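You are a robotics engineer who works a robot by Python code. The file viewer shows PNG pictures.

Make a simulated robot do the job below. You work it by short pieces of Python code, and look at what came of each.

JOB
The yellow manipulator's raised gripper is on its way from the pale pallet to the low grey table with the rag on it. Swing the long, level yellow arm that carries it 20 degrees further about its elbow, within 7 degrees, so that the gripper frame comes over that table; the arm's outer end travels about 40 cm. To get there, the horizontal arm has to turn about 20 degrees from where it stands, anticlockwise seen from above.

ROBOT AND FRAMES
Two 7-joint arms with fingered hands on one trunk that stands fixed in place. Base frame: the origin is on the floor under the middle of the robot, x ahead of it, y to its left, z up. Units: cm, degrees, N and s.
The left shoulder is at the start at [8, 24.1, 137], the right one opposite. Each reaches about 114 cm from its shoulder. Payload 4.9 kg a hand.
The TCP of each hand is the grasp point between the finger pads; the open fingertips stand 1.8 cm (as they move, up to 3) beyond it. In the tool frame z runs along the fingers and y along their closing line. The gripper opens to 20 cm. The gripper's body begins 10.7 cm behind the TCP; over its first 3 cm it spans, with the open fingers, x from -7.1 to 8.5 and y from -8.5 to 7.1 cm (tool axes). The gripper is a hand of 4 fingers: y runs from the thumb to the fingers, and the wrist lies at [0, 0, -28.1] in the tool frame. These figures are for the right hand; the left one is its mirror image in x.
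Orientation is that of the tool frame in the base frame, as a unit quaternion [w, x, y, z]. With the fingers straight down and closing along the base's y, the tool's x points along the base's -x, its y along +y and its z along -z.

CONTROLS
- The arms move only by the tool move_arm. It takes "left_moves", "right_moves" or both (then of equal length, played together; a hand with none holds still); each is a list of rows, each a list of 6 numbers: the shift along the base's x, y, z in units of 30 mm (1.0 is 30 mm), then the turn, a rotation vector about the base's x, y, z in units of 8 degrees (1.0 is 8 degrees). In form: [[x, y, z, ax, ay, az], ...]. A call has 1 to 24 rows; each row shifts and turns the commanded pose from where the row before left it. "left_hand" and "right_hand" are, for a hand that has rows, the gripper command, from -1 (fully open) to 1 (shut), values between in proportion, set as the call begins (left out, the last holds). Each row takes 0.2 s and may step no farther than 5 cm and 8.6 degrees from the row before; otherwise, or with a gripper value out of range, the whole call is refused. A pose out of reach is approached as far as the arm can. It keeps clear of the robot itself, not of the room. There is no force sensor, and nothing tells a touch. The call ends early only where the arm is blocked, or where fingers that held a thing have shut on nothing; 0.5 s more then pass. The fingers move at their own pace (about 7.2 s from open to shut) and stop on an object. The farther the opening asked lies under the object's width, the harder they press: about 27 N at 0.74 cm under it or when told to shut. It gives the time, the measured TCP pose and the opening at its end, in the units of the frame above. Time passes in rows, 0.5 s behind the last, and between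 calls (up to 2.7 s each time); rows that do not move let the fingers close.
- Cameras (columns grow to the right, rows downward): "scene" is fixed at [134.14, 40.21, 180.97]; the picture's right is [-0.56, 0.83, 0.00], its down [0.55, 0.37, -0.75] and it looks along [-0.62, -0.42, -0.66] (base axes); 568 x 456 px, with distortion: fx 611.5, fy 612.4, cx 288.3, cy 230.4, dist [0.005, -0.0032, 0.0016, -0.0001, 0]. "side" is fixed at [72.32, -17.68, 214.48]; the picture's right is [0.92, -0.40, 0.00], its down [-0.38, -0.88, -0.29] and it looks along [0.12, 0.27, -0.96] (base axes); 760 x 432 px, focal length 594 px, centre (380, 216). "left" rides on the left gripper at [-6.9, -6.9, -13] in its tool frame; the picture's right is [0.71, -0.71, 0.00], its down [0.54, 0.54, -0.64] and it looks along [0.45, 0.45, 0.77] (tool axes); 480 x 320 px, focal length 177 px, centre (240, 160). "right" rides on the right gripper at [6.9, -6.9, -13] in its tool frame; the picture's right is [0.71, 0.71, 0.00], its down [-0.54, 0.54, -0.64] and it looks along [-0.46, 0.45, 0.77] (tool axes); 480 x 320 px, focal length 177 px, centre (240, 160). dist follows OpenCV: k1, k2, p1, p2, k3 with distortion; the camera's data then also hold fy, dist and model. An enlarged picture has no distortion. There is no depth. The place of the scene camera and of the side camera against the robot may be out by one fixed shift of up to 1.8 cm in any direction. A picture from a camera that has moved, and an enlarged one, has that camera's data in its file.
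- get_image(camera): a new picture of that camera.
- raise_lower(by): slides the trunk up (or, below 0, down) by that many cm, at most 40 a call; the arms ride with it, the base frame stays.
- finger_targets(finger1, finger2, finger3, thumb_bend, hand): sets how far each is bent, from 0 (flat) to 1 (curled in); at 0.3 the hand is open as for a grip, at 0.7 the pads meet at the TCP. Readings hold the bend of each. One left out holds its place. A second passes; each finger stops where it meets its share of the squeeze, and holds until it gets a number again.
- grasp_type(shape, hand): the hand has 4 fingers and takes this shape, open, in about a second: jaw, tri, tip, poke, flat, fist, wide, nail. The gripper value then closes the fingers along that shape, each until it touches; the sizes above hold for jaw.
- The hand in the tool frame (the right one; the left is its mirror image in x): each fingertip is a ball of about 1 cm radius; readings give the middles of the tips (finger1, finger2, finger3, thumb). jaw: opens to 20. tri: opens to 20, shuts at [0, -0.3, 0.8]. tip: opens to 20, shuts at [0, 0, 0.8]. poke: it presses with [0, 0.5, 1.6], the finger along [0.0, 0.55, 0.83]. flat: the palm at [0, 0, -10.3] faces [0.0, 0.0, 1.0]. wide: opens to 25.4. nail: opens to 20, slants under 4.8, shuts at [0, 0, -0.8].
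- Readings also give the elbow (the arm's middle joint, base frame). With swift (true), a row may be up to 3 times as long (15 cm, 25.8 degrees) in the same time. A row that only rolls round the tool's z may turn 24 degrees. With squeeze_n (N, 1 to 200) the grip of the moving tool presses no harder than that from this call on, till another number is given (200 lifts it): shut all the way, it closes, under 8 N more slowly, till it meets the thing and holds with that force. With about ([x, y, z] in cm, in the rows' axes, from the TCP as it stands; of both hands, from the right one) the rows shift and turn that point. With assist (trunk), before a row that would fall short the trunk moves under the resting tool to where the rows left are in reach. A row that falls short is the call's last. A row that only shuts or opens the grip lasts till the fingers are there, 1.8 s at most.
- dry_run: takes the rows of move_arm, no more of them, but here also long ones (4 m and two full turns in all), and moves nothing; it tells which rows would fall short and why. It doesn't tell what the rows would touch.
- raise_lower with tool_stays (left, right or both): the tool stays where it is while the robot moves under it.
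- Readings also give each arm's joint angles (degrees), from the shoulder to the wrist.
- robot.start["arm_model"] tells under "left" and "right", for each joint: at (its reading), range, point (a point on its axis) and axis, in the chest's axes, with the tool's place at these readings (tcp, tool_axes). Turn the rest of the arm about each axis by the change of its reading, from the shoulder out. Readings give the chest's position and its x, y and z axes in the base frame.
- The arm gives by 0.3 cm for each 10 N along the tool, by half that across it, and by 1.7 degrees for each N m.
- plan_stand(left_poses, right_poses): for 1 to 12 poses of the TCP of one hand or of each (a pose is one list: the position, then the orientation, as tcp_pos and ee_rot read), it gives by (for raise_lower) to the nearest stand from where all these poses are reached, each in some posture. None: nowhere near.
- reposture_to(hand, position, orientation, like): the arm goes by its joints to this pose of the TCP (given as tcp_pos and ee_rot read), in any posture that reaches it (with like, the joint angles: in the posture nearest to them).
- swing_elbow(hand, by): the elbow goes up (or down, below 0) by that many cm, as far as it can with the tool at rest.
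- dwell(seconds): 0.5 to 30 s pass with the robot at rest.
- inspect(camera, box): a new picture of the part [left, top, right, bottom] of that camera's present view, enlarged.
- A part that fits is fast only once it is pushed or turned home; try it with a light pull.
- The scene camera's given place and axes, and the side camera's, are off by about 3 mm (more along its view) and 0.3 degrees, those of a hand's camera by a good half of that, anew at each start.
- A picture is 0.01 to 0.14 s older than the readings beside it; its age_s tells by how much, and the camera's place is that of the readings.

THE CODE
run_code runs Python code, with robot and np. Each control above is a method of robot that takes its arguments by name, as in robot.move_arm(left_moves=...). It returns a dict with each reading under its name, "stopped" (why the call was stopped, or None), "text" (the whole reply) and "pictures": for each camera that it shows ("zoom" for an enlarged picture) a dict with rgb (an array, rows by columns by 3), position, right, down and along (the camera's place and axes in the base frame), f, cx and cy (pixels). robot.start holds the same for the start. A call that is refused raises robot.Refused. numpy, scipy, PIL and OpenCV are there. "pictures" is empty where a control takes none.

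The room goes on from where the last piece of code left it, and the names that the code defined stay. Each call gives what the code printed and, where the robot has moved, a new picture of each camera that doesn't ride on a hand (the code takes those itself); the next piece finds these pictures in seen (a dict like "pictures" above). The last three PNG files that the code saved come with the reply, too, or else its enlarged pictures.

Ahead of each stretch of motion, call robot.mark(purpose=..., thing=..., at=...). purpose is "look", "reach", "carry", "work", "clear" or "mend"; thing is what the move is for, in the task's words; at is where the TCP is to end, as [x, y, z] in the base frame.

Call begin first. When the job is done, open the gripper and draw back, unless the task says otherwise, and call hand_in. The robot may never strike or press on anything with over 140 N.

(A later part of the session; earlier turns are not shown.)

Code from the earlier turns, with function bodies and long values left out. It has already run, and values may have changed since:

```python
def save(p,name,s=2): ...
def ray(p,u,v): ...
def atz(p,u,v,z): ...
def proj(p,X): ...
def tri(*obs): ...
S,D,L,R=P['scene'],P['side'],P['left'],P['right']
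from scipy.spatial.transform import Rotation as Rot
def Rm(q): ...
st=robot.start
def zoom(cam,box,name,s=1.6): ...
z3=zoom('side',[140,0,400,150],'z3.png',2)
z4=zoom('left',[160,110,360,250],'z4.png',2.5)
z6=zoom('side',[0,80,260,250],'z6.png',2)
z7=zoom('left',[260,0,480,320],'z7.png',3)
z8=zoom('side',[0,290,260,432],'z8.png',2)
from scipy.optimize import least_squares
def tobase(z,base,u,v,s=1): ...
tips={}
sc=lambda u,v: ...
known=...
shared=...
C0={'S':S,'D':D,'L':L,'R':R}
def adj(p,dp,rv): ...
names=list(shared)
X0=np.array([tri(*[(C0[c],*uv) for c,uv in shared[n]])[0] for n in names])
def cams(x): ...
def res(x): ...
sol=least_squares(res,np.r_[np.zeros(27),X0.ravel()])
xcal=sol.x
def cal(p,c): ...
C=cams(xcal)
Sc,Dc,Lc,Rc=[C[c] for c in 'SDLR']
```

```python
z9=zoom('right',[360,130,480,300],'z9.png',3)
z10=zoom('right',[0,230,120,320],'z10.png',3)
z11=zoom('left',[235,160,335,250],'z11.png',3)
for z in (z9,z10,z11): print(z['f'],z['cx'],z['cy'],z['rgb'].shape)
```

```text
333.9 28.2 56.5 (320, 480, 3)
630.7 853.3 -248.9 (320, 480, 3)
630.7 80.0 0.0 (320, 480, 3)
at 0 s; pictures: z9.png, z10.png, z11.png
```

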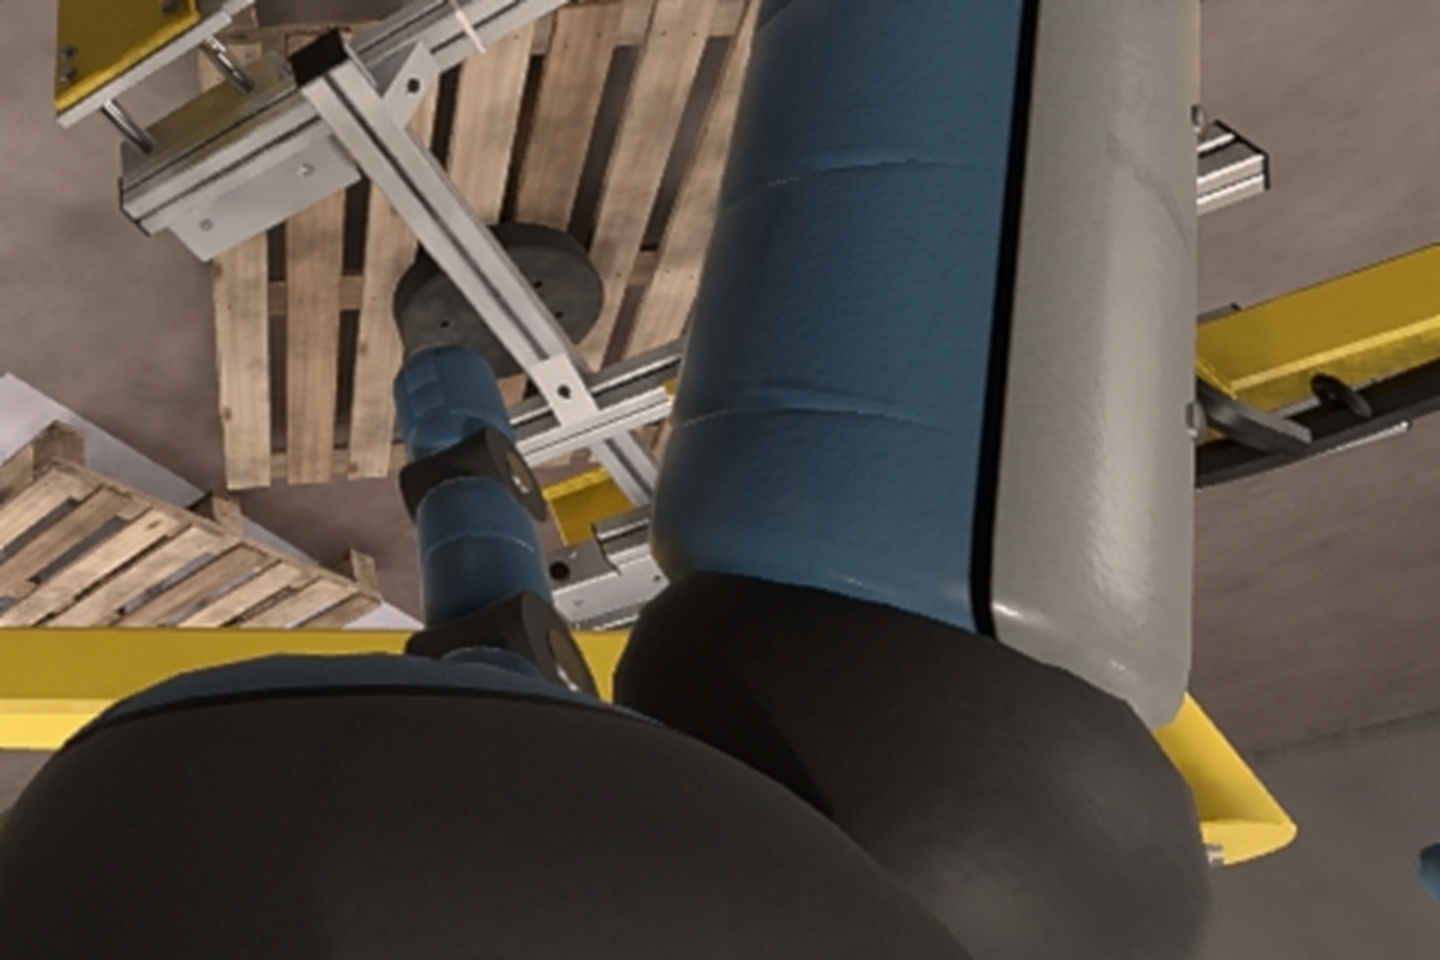

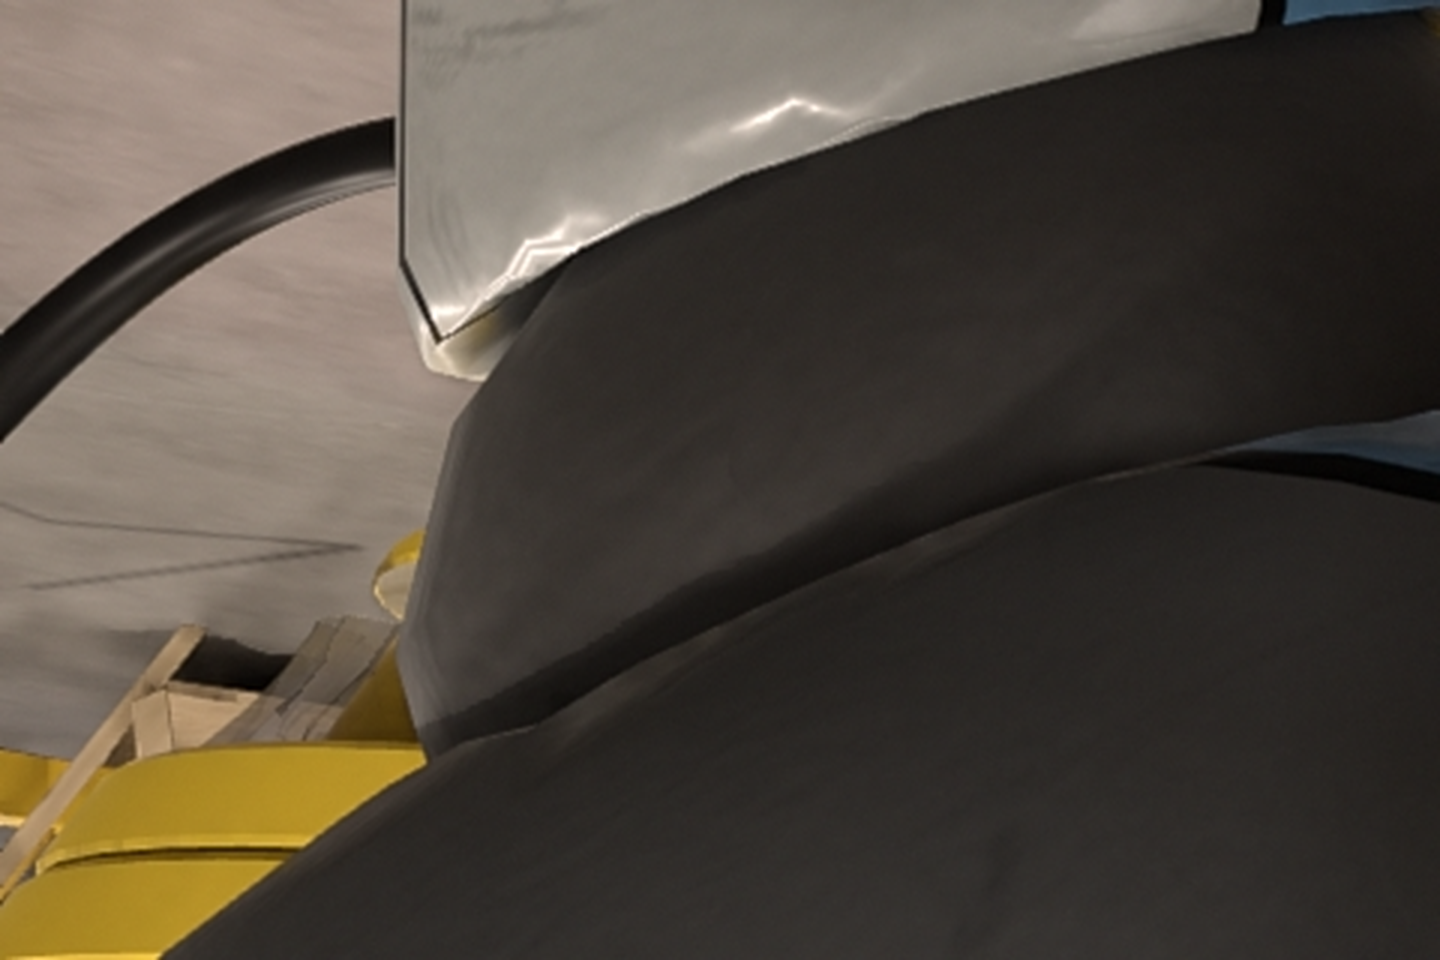

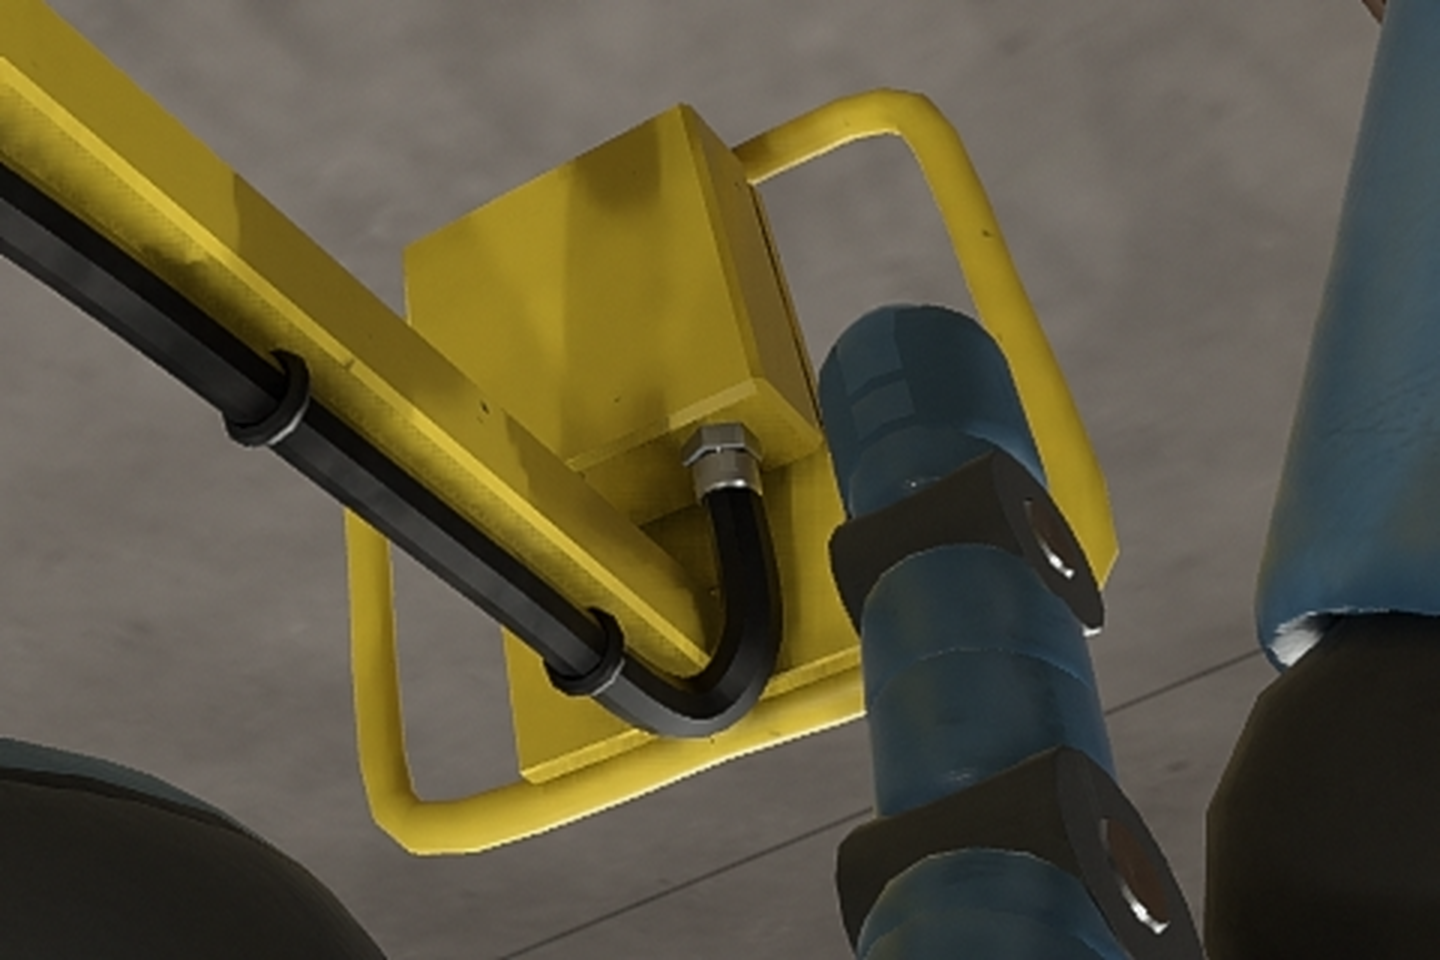

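```python
z9c,z10c,z11c,z3c,z6c=cal(z9,'R'),cal(z10,'R'),cal(z11,'L'),cal(z3,'D'),cal(z6,'D')
print('head bolt',tri((z3c,292/2,100/2),(z9c,1205/3,860/3)))
print('clip0',tri((z9c,1340/3,395/3),(cal(z4,'L'),320/2.5,340/2.5)))
print('bb2',tri((z9c,565/3,391/3),(Dc,342,150),(Lc,418/3,31/3)))
print('bb4',tri((z9c,413/3,86/3),(Dc,741/2,612/2)))
print('cb3',tri((z9c,306/3,170/3),(Dc,822/2,529/2)),'cb4',tri((z9c,207/3,225/3),(Dc,906/2,504/2)))
print('barend',tri((z9c,1268/3,188/3),(z6c,622/2,520/2)))
def atplane(p,u,v,X0,n):
    o,d=ray(p,u,v); n=np.array(n,float); return o+d*((np.array(X0)-o)@n)/(d@n)
H=tri((z3c,292/2,100/2),(z9c,1205/3,860/3))[0]
for ang in [171,173]:
    a=np.radians(ang); e=np.array([np.cos(a),np.sin(a),0]); n=np.array([-e[1],e[0],0])
    print(ang,'clip1',atplane(z11c,268/3,415/3,H,n),'clip2',atplane(z11c,585/3,665/3,H,n),'loop top mid',atplane(z11c,770/3,720/3,H,n))
    M=atplane(z11c,770/3,720/3,H,n)
    print(' loop',[atplane(z11c,u/3,v/3,M,e) for u,v in [(385,840),(1118,560),(930,100)]])
for z in [100,106,110]:
    print(z,[atz(z11c,u/3,v/3,z) for u,v in [(268,415),(585,665),(530,775),(860,655),(400,835),(860,690)]])
# beam edges in right cam
for u,v in [(100,630),(100,700),(100,712),(30,748)]:
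    print([atplane(z9c,u/3,v/3,np.array([0.717,0.697,0])*k,[0.717,0.697,0]) for k in (80.5,81.3,87)])
# elbow hub in right cam
for u,v in [(40,865),(120,765),(0,910),(400,745),(380,590)]:
    o,d=ray(z10c,u/3,v/3); print('az',np.degrees(np.arctan2(d[1],d[0])),atplane(z10c,u/3,v/3,np.array([0.717,0.697,0])*84,[0.717,0.697,0]))
# trunk outline
for p,pts in [(Sc,[sc(922,350),sc(1262,390),sc(940,200),sc(1300,210),sc(905,490),sc(1190,640)]),(Lc,[(1030/3,460/3),(1290/3,308/3),(950/3,365/3),(1439/3,390/3),(1285/3,822/3)])]:
    for u,v in pts:
        o,d=ray(p,u,v); t=-(o[:2]@d[:2])/(d[:2]@d[:2]); X=o+t*d; print('trunk',X,np.linalg.norm(X[:2]))
```

```text
head bolt (array([ 67.2,  51.5, 128.6]), [0.06, 0.06])
clip0 (array([ 44.4,  53.5, 105.9]), [0.17, 0.17])
bb2 (array([85.2, 33.3, 94.4]), [0.02, 0.07, 0.06])
bb4 (array([77.5,  0.3, 90. ]), [0.05, 0.05])
cb3 (array([89.8,  6. , 84.1]), [0.1, 0.1]) cb4 (array([99.5,  4.7, 84.3]), [0.09, 0.09])
barend (array([39.6, 44.6, 95.8]), [0.06, 0.06])
171 clip1 [ 23.47  58.43 104.56] clip2 [ -2.3   62.51 103.08] loop top mid [-25.8   66.23  95.22]
 loop [array([-21.68,  92.28,  94.64]), array([-29.11,  45.32,  92.9 ]), array([-29.12,  45.3 ,  56.51])]
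173 clip1 [ 25.32  56.64 106.54] clip2 [  2.25  59.48 106.24] loop top mid [-17.85  61.94 100.02]
 loop [array([-14.84,  86.44,  99.  ]), array([-20.22,  42.62,  98.3 ]), array([-20.23,  42.59,  65.26])]
100 [array([ 19.19,  62.55, 100.  ]), array([ -6.74,  65.47, 100.  ]), array([-13.41,  74.55, 100.  ]), array([-15.85,  55.1 , 100.  ]), array([-13.44,  84.1 , 100.  ]), array([-18.7 ,  56.96, 100.  ])]
106 [array([ 24.82,  57.13, 106.  ]), array([  1.9 ,  59.71, 106.  ]), array([ -4.  ,  67.73, 106.  ]), array([ -6.16,  50.54, 106.  ]), array([ -4.03,  76.18, 106.  ]), array([ -8.68,  52.19, 106.  ])]
110 [array([ 28.57,  53.51, 110.  ]), array([  7.66,  55.87, 110.  ]), array([  2.28,  63.19, 110.  ]), array([  0.31,  47.5 , 110.  ]), array([  2.25,  70.89, 110.  ]), array([ -1.99,  49.01, 110.  ])]
[array([110.41,   1.91, 117.  ]), array([110.97,   2.48, 116.62]), array([114.94,   6.57, 113.92])]
[array([110.44,   1.87, 121.37]), array([111.  ,   2.45, 121.04]), array([114.98,   6.53, 118.73])]
[array([110.45,   1.87, 122.07]), array([111.  ,   2.44, 121.75]), array([114.98,   6.53, 119.5 ])]
[array([113.39,  -1.16, 124.14]), array([113.98,  -0.62, 123.85]), array([118.22,   3.2 , 121.77])]
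az -0.8413249938270054 [162.16 -46.31 136.48]
az -0.8276475676993446 [162.14 -46.29 134.27]
az -0.8919776424797276 [162.25 -46.4  137.42]
az 2.4748248748964556 [156.91 -40.91 133.79]
az 0.7331762494839296 [159.6  -43.67 130.04]
trunk [  5.71 -13.37  90.82] 14.535702553097106
trunk [-3.1  20.81 93.64] 21.04121634267435
trunk [  5.73 -13.41 108.96] 14.583395823072307
trunk [ -3.09  19.27 113.63] 19.52010836713039
trunk [  5.69 -13.35  71.08] 14.50951487804651
trunk [-3.09 21.4  57.95] 21.624348275217166
trunk [ 0.48 17.67 89.24] 17.6795914345341
trunk [  5.76 -12.55  93.85] 13.812351118494764
trunk [ 0.97 19.21 58.31] 19.231135130656615
trunk [  5.38 -12.03 110.59] 13.180717186745465
trunk [  0.62  18.14 136.62] 18.152060099352454
at 0 s; pictures: none, as the robot has not moved
```

```python
a=np.radians(173.2); eh=np.array([np.cos(a),np.sin(a),0]); nh=np.array([-eh[1],eh[0],0]) # nh points to -y
H0=np.array([67.2,51.5,0])
def fitline(obs,e,n,X0):
    A=[];b=[]
    for p,u,v in obs:
        o,d=ray(p,u,v); o=o-X0; m=np.array([-d[2],d@n]); m/=np.linalg.norm(m)
        A.append(m); b.append(m@np.array([o@n,o[2]]))
    A=np.array(A);b=np.array(b); x=np.linalg.lstsq(A,b,rcond=None)[0]; return x,A@x-b
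top=fitline([(z6c,0,425/2),(z6c,260,129),(z9c,410,126),(z9c,480,104),(z11c,0,55/3),(z11c,712/3,660/3)],eh,nh,H0)
bot=fitline([(z6c,0,240),(z6c,242.5,174),(z9c,400,325/3),(z9c,480,81),(z11c,15,0),(z11c,700/3,575/3)],eh,nh,H0)
print(top,bot)
loc=lambda X:np.array([(X-H0)@eh,(X-H0)@nh,X[2]])
E=atz(z11c,712/3,660/3,top[0][1]); print('end',E,loc(E))
for nm,(u,v) in dict(plateTL=(525,772),plateTR=(860,650),boxbackTR=(822,440),boxbackBR=(748,168)).items():
    X=atplane(z11c,u/3,v/3,E,eh); print(nm,X,loc(X))
for off in [-6,-8,-10]:
    print('box',off,[loc(atplane(z11c,u/3,v/3,E+off*eh,eh)) for u,v in [(405,250),(683,102),(757,380)]])
for off in [0,2,4,6,8]:
    print('loop',off,[loc(atplane(z11c,u/3,v/3,E+off*eh,eh)) for u,v in [(368,530),(385,780),(440,828),(860,690),(1090,530),(940,160),(870,110),(750,163)]])
for z in [86,88,90,92,94]:
    print(z,'band',[atz(Sc,*sc(u,v),z)[:2] for u,v in [(926,335),(928,358),(960,378),(1040,405),(1120,430),(1185,445),(1225,440),(1250,410),(1260,380)]])
z12=zoom('scene',[360,60,568,260],'z12.png',2)
z13=zoom('right',[300,0,480,110],'z13.png',3)
z14=zoom('left',[270,10,400,190],'z14.png',3)
```

```text
(array([  2.27, 103.48]), array([-0.39,  0.64,  0.01,  0.02, -0.05, -0.22])) (array([ 2.87, 99.53]), array([ 0.03,  0.08,  0.05, -0.04,  0.13, -0.25]))
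end [ -5.64  57.63 103.48] [ 73.05   2.54 103.48]
plateTL [ -4.37  68.28 105.51] [ 73.05  -8.19 105.51]
plateTR [ -6.48  50.63 105.58] [ 73.05   9.59 105.58]
boxbackTR [-6.59 49.64 94.58] [73.05 10.58 94.58]
boxbackBR [-6.62 49.4  75.97] [73.05 10.83 75.97]
box -6 [array([67.05, -8.6 , 75.5 ]), array([67.05, 10.23, 75.14]), array([67.05, 10.26, 94.48])]
box -8 [array([65.05, -7.37, 77.62]), array([65.05, 10.93, 77.28]), array([65.05, 10.96, 96.07])]
box -10 [array([63.05, -6.15, 79.75]), array([63.05, 11.63, 79.41]), array([63.05, 11.66, 97.67])]
loop 0 [array([ 73.05, -16.46,  88.3 ]), array([ 73.05, -16.37, 103.27]), array([ 73.05, -13.3 , 106.72]), array([ 73.05,   9.1 , 107.35]), array([ 73.05,  20.84, 104.07]), array([73.05, 20.78, 81.52]), array([73.05, 18.31, 76.11]), array([73.05, 11.02, 75.69])]
loop 2 [array([ 75.05, -17.79,  86.67]), array([ 75.05, -17.7 , 102.02]), array([ 75.05, -14.55, 105.56]), array([ 75.05,   8.43, 106.21]), array([ 75.05,  20.46, 102.84]), array([75.05, 20.41, 79.72]), array([75.05, 17.87, 74.17]), array([75.05, 10.39, 73.74])]
loop 4 [array([ 77.05, -19.12,  85.04]), array([ 77.05, -19.03, 100.77]), array([ 77.05, -15.81, 104.4 ]), array([ 77.05,   7.75, 105.07]), array([ 77.05,  20.09, 101.61]), array([77.05, 20.03, 77.91]), array([77.05, 17.43, 72.22]), array([77.05,  9.77, 71.78])]
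loop 6 [array([ 79.05, -20.46,  83.41]), array([ 79.05, -20.36,  99.53]), array([ 79.05, -17.06, 103.25]), array([ 79.05,   7.08, 103.93]), array([ 79.05,  19.72, 100.39]), array([79.05, 19.66, 76.11]), array([79.05, 16.99, 70.28]), array([79.05,  9.14, 69.83])]
loop 8 [array([ 81.05, -21.79,  81.77]), array([ 81.05, -21.69,  98.28]), array([ 81.05, -18.31, 102.09]), array([ 81.05,   6.4 , 102.79]), array([81.05, 19.34, 99.16]), array([81.05, 19.28, 74.3 ]), array([81.05, 16.56, 68.33]), array([81.05,  8.51, 67.87])]
86 band [array([ -4.28, -17.36]), array([ -0.05, -14.96]), array([  1.58, -10.12]), array([ 1.42, -0.46]), array([0.92, 8.61]), array([-0.38, 15.37]), array([-3.63, 18.63]), array([-10.56,  19.12]), array([-16.93,  18.23])]
88 band [array([ -1.36, -16.12]), array([  2.77, -13.78]), array([ 4.37, -9.03]), array([4.21, 0.42]), array([3.73, 9.29]), array([ 2.45, 15.91]), array([-0.73, 19.1 ]), array([-7.52, 19.58]), array([-13.75,  18.71])]
90 band [array([  1.55, -14.88]), array([  5.6 , -12.59]), array([ 7.16, -7.95]), array([7. , 1.3]), array([6.53, 9.98]), array([ 5.28, 16.46]), array([ 2.17, 19.58]), array([-4.47, 20.05]), array([-10.57,  19.2 ])]
92 band [array([  4.46, -13.65]), array([  8.42, -11.4 ]), array([ 9.94, -6.86]), array([9.8 , 2.18]), array([ 9.33, 10.67]), array([ 8.11, 17.  ]), array([ 5.07, 20.05]), array([-1.43, 20.51]), array([-7.39, 19.68])]
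94 band [array([  7.37, -12.41]), array([ 11.24, -10.22]), array([12.73, -5.78]), array([12.59,  3.06]), array([12.13, 11.36]), array([10.94, 17.55]), array([ 7.97, 20.53]), array([ 1.62, 20.98]), array([-4.21, 20.16])]
at 0 s; pictures: z12.png, z13.png, z14.png
```

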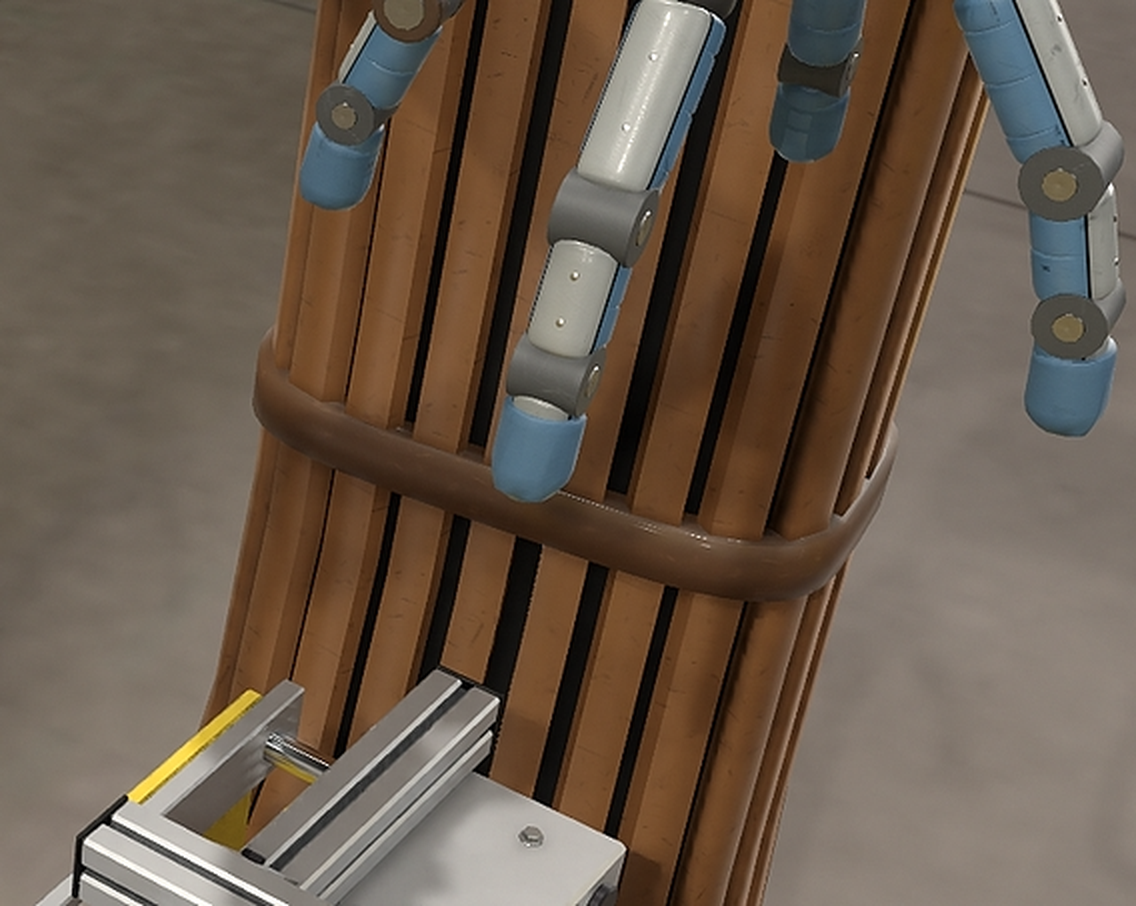

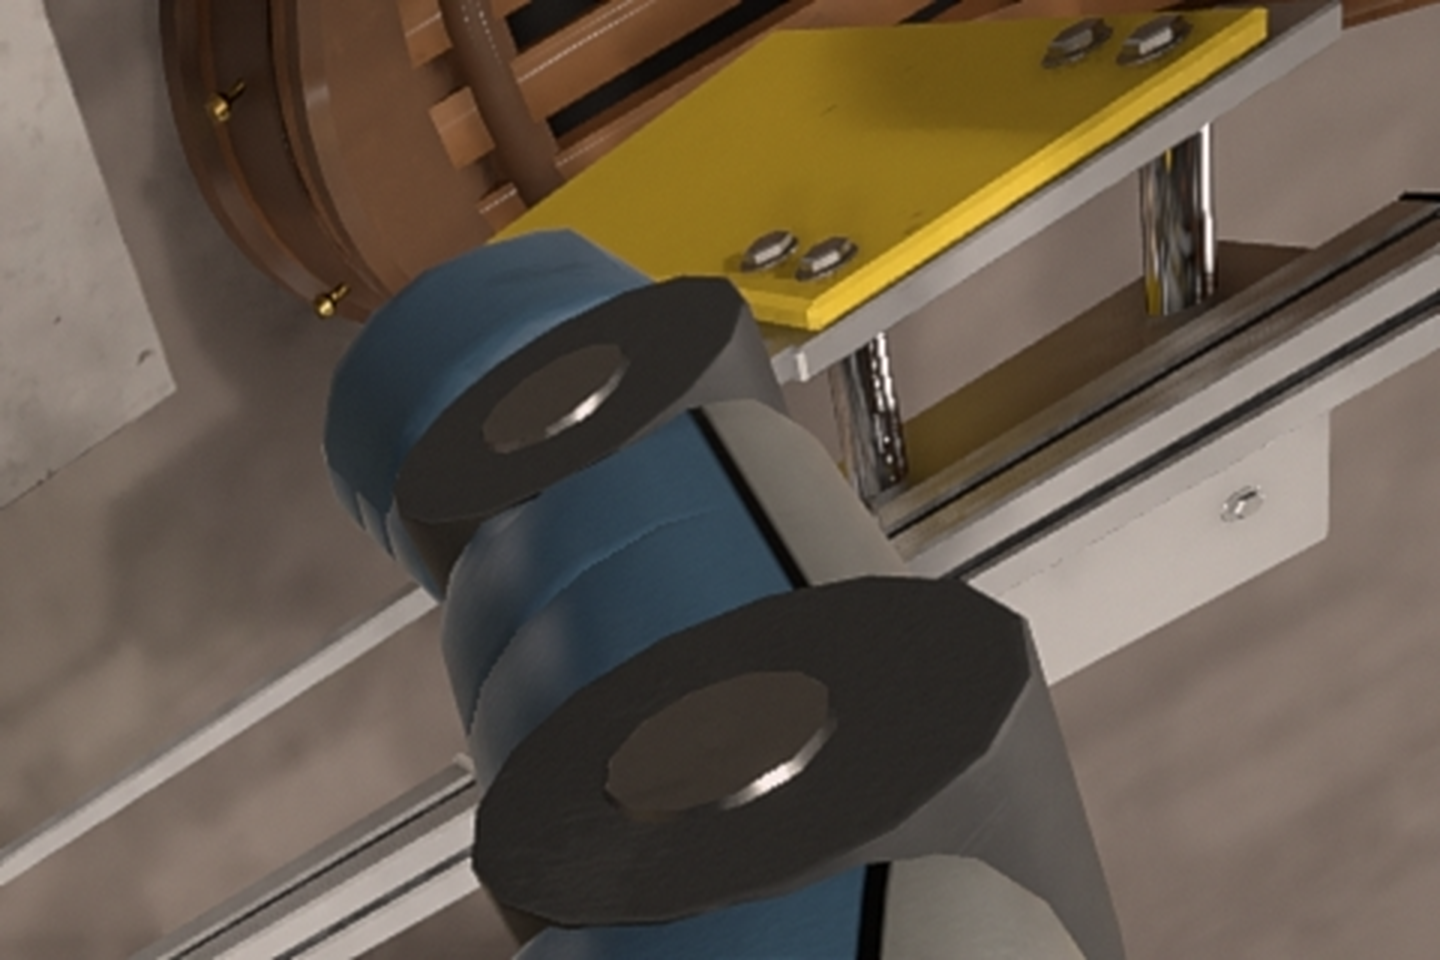

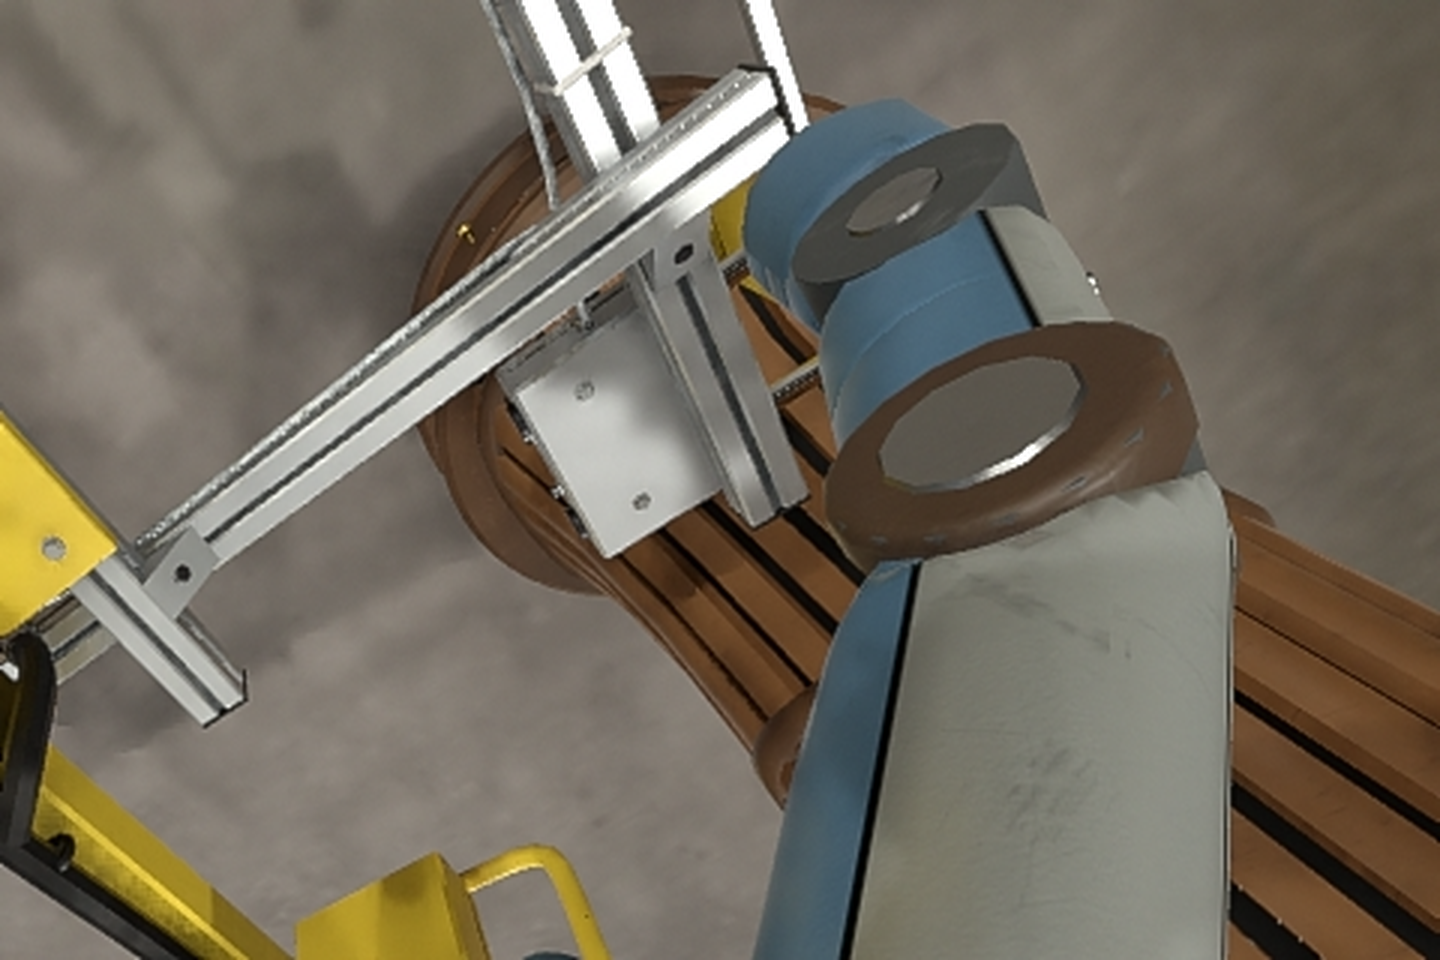

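```python
z12c,z13c,z14c,z8c=cal(z12,'S'),cal(z13,'R'),cal(z14,'L'),cal(z8,'D')
def supp(p,u,v):
    o,d=ray(p,u,v); t=-(o[:2]@d[:2])/(d[:2]@d[:2]); X=o+t*d; h=np.linalg.norm(X[:2]); return X[:2]/h,round(h,2),round(X[2],1),round(d[2]/np.linalg.norm(d[:2]),2)
for u,v in [(253,400),(272,340),(318,0),(205,715),(897,440),(990,70),(895,415),(845,570),(755,900)]: print('S',u,v,supp(z12c,u/2,v/2))
for u,v in [(753,760),(700,675),(620,570),(1275,522),(1300,535),(1439,605)]: print('L',u,v,supp(z14c,u/3,v/3))
for u,v in [(0,642),(205,628)]: print('D',u,v,supp(z8c,u/2,v/2))
z15=zoom('scene',[470,120,560,220],'z15.png',2)
z16=zoom('left',[320,90,480,320],'z16.png',3)
z17=zoom('scene',[300,260,520,456],'z17.png',2)
```

```text
S 253 400 (array([ 0.39, -0.92]), np.float64(14.59), np.float64(90.1), np.float64(-0.65))
S 272 340 (array([ 0.39, -0.92]), np.float64(13.93), np.float64(94.2), np.float64(-0.62))
S 318 0 (array([ 0.39, -0.92]), np.float64(13.78), np.float64(115.1), np.float64(-0.47))
S 205 715 (array([ 0.4 , -0.92]), np.float64(15.17), np.float64(66.0), np.float64(-0.83))
S 897 440 (array([-0.15,  0.99]), np.float64(20.67), np.float64(95.1), np.float64(-0.62))
S 990 70 (array([-0.16,  0.99]), np.float64(19.72), np.float64(116.7), np.float64(-0.46))
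S 895 415 (array([-0.15,  0.99]), np.float64(20.19), np.float64(96.5), np.float64(-0.61))
S 845 570 (array([-0.15,  0.99]), np.float64(20.06), np.float64(86.0), np.float64(-0.68))
S 755 900 (array([-0.15,  0.99]), np.float64(20.67), np.float64(60.6), np.float64(-0.87))
L 753 760 (array([0.03, 1.  ]), np.float64(18.17), np.float64(88.3), np.float64(-0.94))
L 700 675 (array([0.03, 1.  ]), np.float64(17.62), np.float64(75.5), np.float64(-1.13))
L 620 570 (array([0.03, 1.  ]), np.float64(17.92), np.float64(53.4), np.float64(-1.46))
L 1275 522 (array([ 0.41, -0.91]), np.float64(13.64), np.float64(97.6), np.float64(-0.79))
L 1300 535 (array([ 0.41, -0.91]), np.float64(13.6), np.float64(99.3), np.float64(-0.77))
L 1439 605 (array([ 0.41, -0.91]), np.float64(13.52), np.float64(107.6), np.float64(-0.65))
D 0 642 (array([0.41, 0.91]), np.float64(13.98), np.float64(95.4), np.float64(-1.64))
D 205 628 (array([0.42, 0.91]), np.float64(14.5), np.float64(83.6), np.float64(-1.81))
at 0 s; pictures: z15.png, z16.png, z17.png
```

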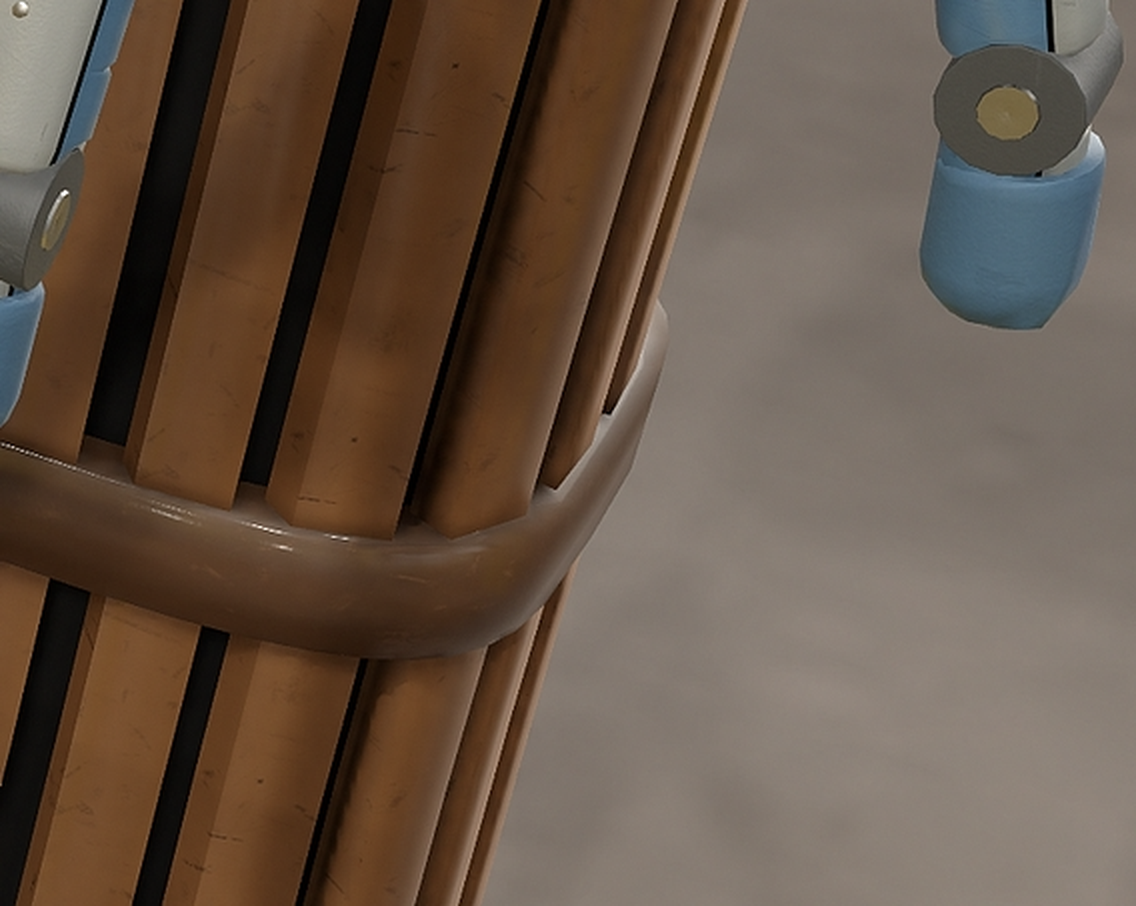

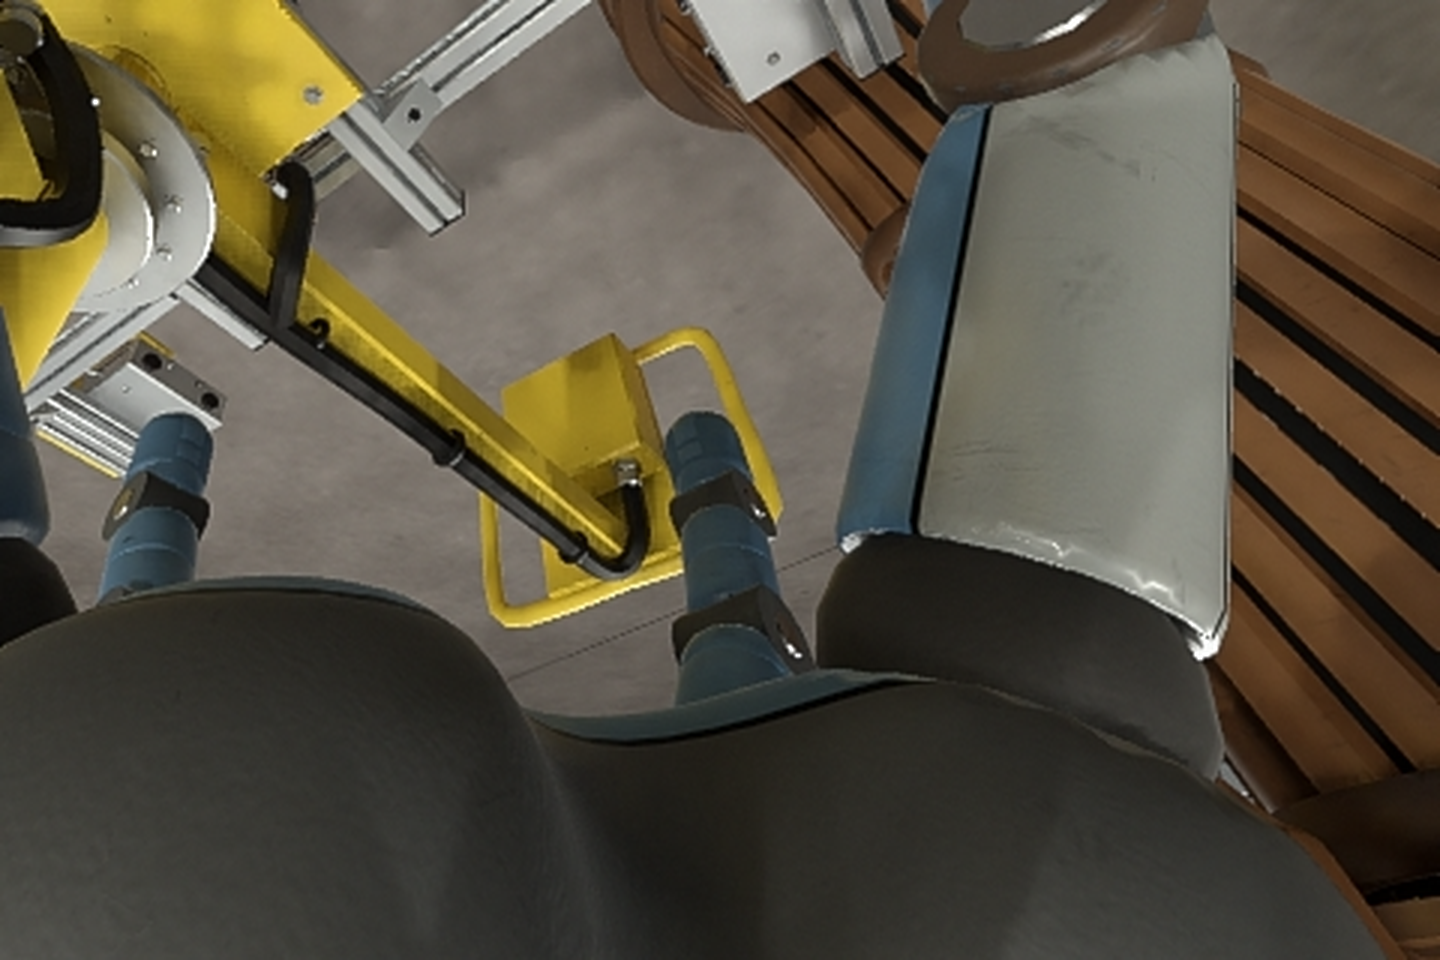

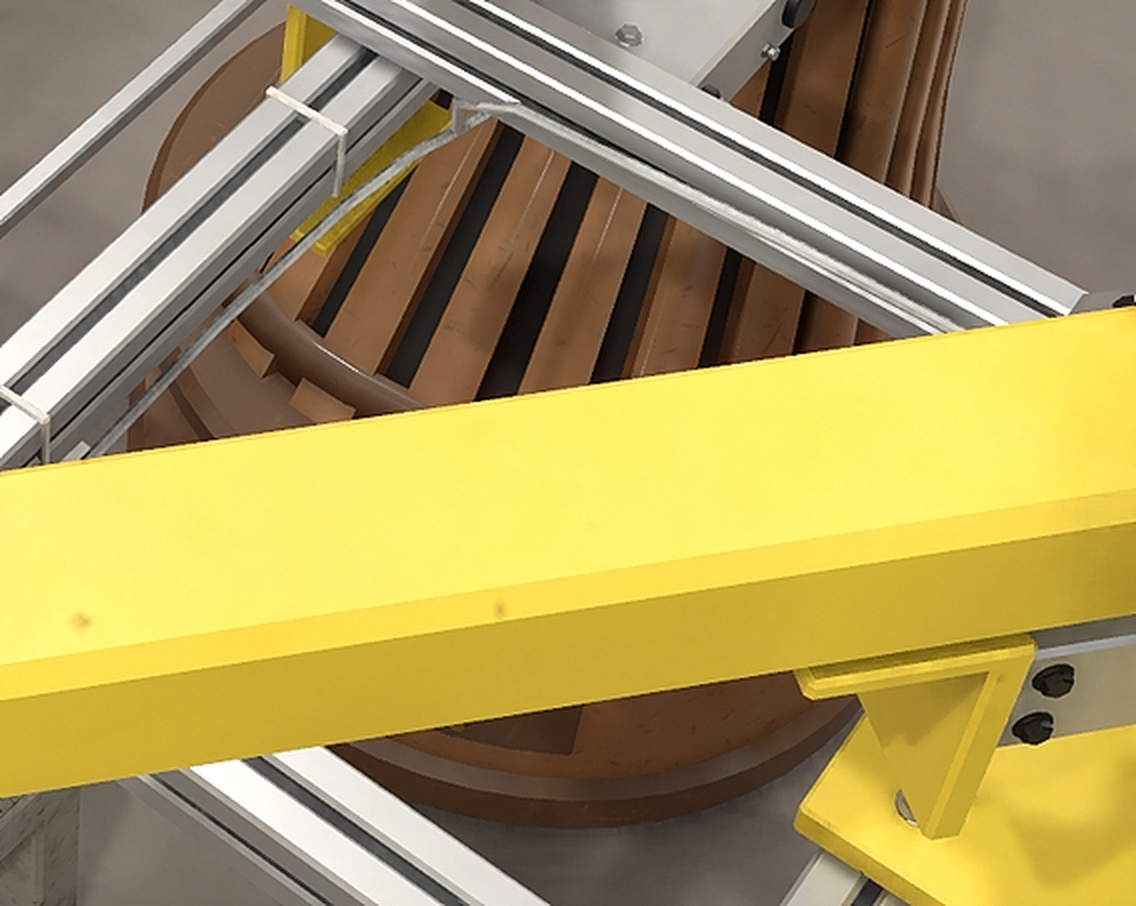

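```python
# band outline (lower edge, silhouettes) -> superellipse
tt=np.linspace(0,2*np.pi,1441)
def se(xc,yc,a,b,n): return np.c_[xc+a*np.sign(np.cos(tt))*np.abs(np.cos(tt))**(2/n), yc+b*np.sign(np.sin(tt))*np.abs(np.sin(tt))**(2/n)]
low=[(258,420),(285,445),(330,465),(400,490),(480,520),(560,548),(640,575),(700,592),(760,601),(810,595),(845,567),(870,530),(885,495)]
sup=[((0.39,-0.92),14.59),((-0.15,0.989),20.67),((0.03,1.0),18.17),((0.415,0.91),14.7)]
def rs(x):
    c=se(x[0],x[1],x[2],x[3],x[4]); r=[]
    for u,v in low:
        X=atz(z12c,u/2,v/2,x[5]); q=((abs(X[0]-x[0])/x[2])**x[4]+(abs(X[1]-x[1])/x[3])**x[4])**(1/x[4])
        r.append((q-1)*15)
    for n,h in sup:
        n=np.array(n)/np.linalg.norm(n); r.append(((c@n).max()-h)*2)
    r.append((x[1]-0.15)*3)
    return r
s=least_squares(rs,[-12,0,12,18.5,4,83]); print(s.x,s.fun)
TR=se(*s.x[:5]); trunkpar=s.x
# frame points
fp={'cylcorner':tri((z14c,605/3,558/3),(z13c,1328/3,537/3),(z12c,625/2,848/2)),
'barend_in':tri((z14c,752/3,527/3),(z12c,500/2,697/2)),
'barend_out':tri((z14c,808/3,498/3),(z12c,440/2,665/2)),
'plate_top':tri((z13c,1341/3,40/3),(z12c,304/2,690/2))}
for k,v in fp.items(): print(k,v,loc(v[0]))
# beam edges from zooms
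zb1=zoom('side',[300,50,460,170],'zb1.png',2); zb2=zoom('side',[600,160,760,285],'zb2.png',2); zb3=zoom('scene',[100,350,240,456],'zb3.png',2)
```

```text
[-11.21   0.17  10.48  18.43   4.76  82.69] [-0.07  0.15  0.03 -0.16  0.08  0.06  0.01 -0.07 -0.18  0.05  0.31  0.35
  0.18  0.05  0.08  0.33 -0.15  0.05]
cylcorner (array([22.7, 17.5, 83.4]), [0.11, 0.22, 0.16]) [40.16 39.03 83.4 ]
barend_in (array([20.5,  8.8, 87.9]), [0.06, 0.06]) [41.32 47.93 87.9 ]
barend_out (array([19.8,  5.1, 87.9]), [0.06, 0.06]) [41.57 51.69 87.9 ]
plate_top (array([20.3, -2. , 83.5]), [0.16, 0.16]) [40.24 58.68 83.5 ]
at 0 s; pictures: zb1.png, zb2.png, zb3.png
```

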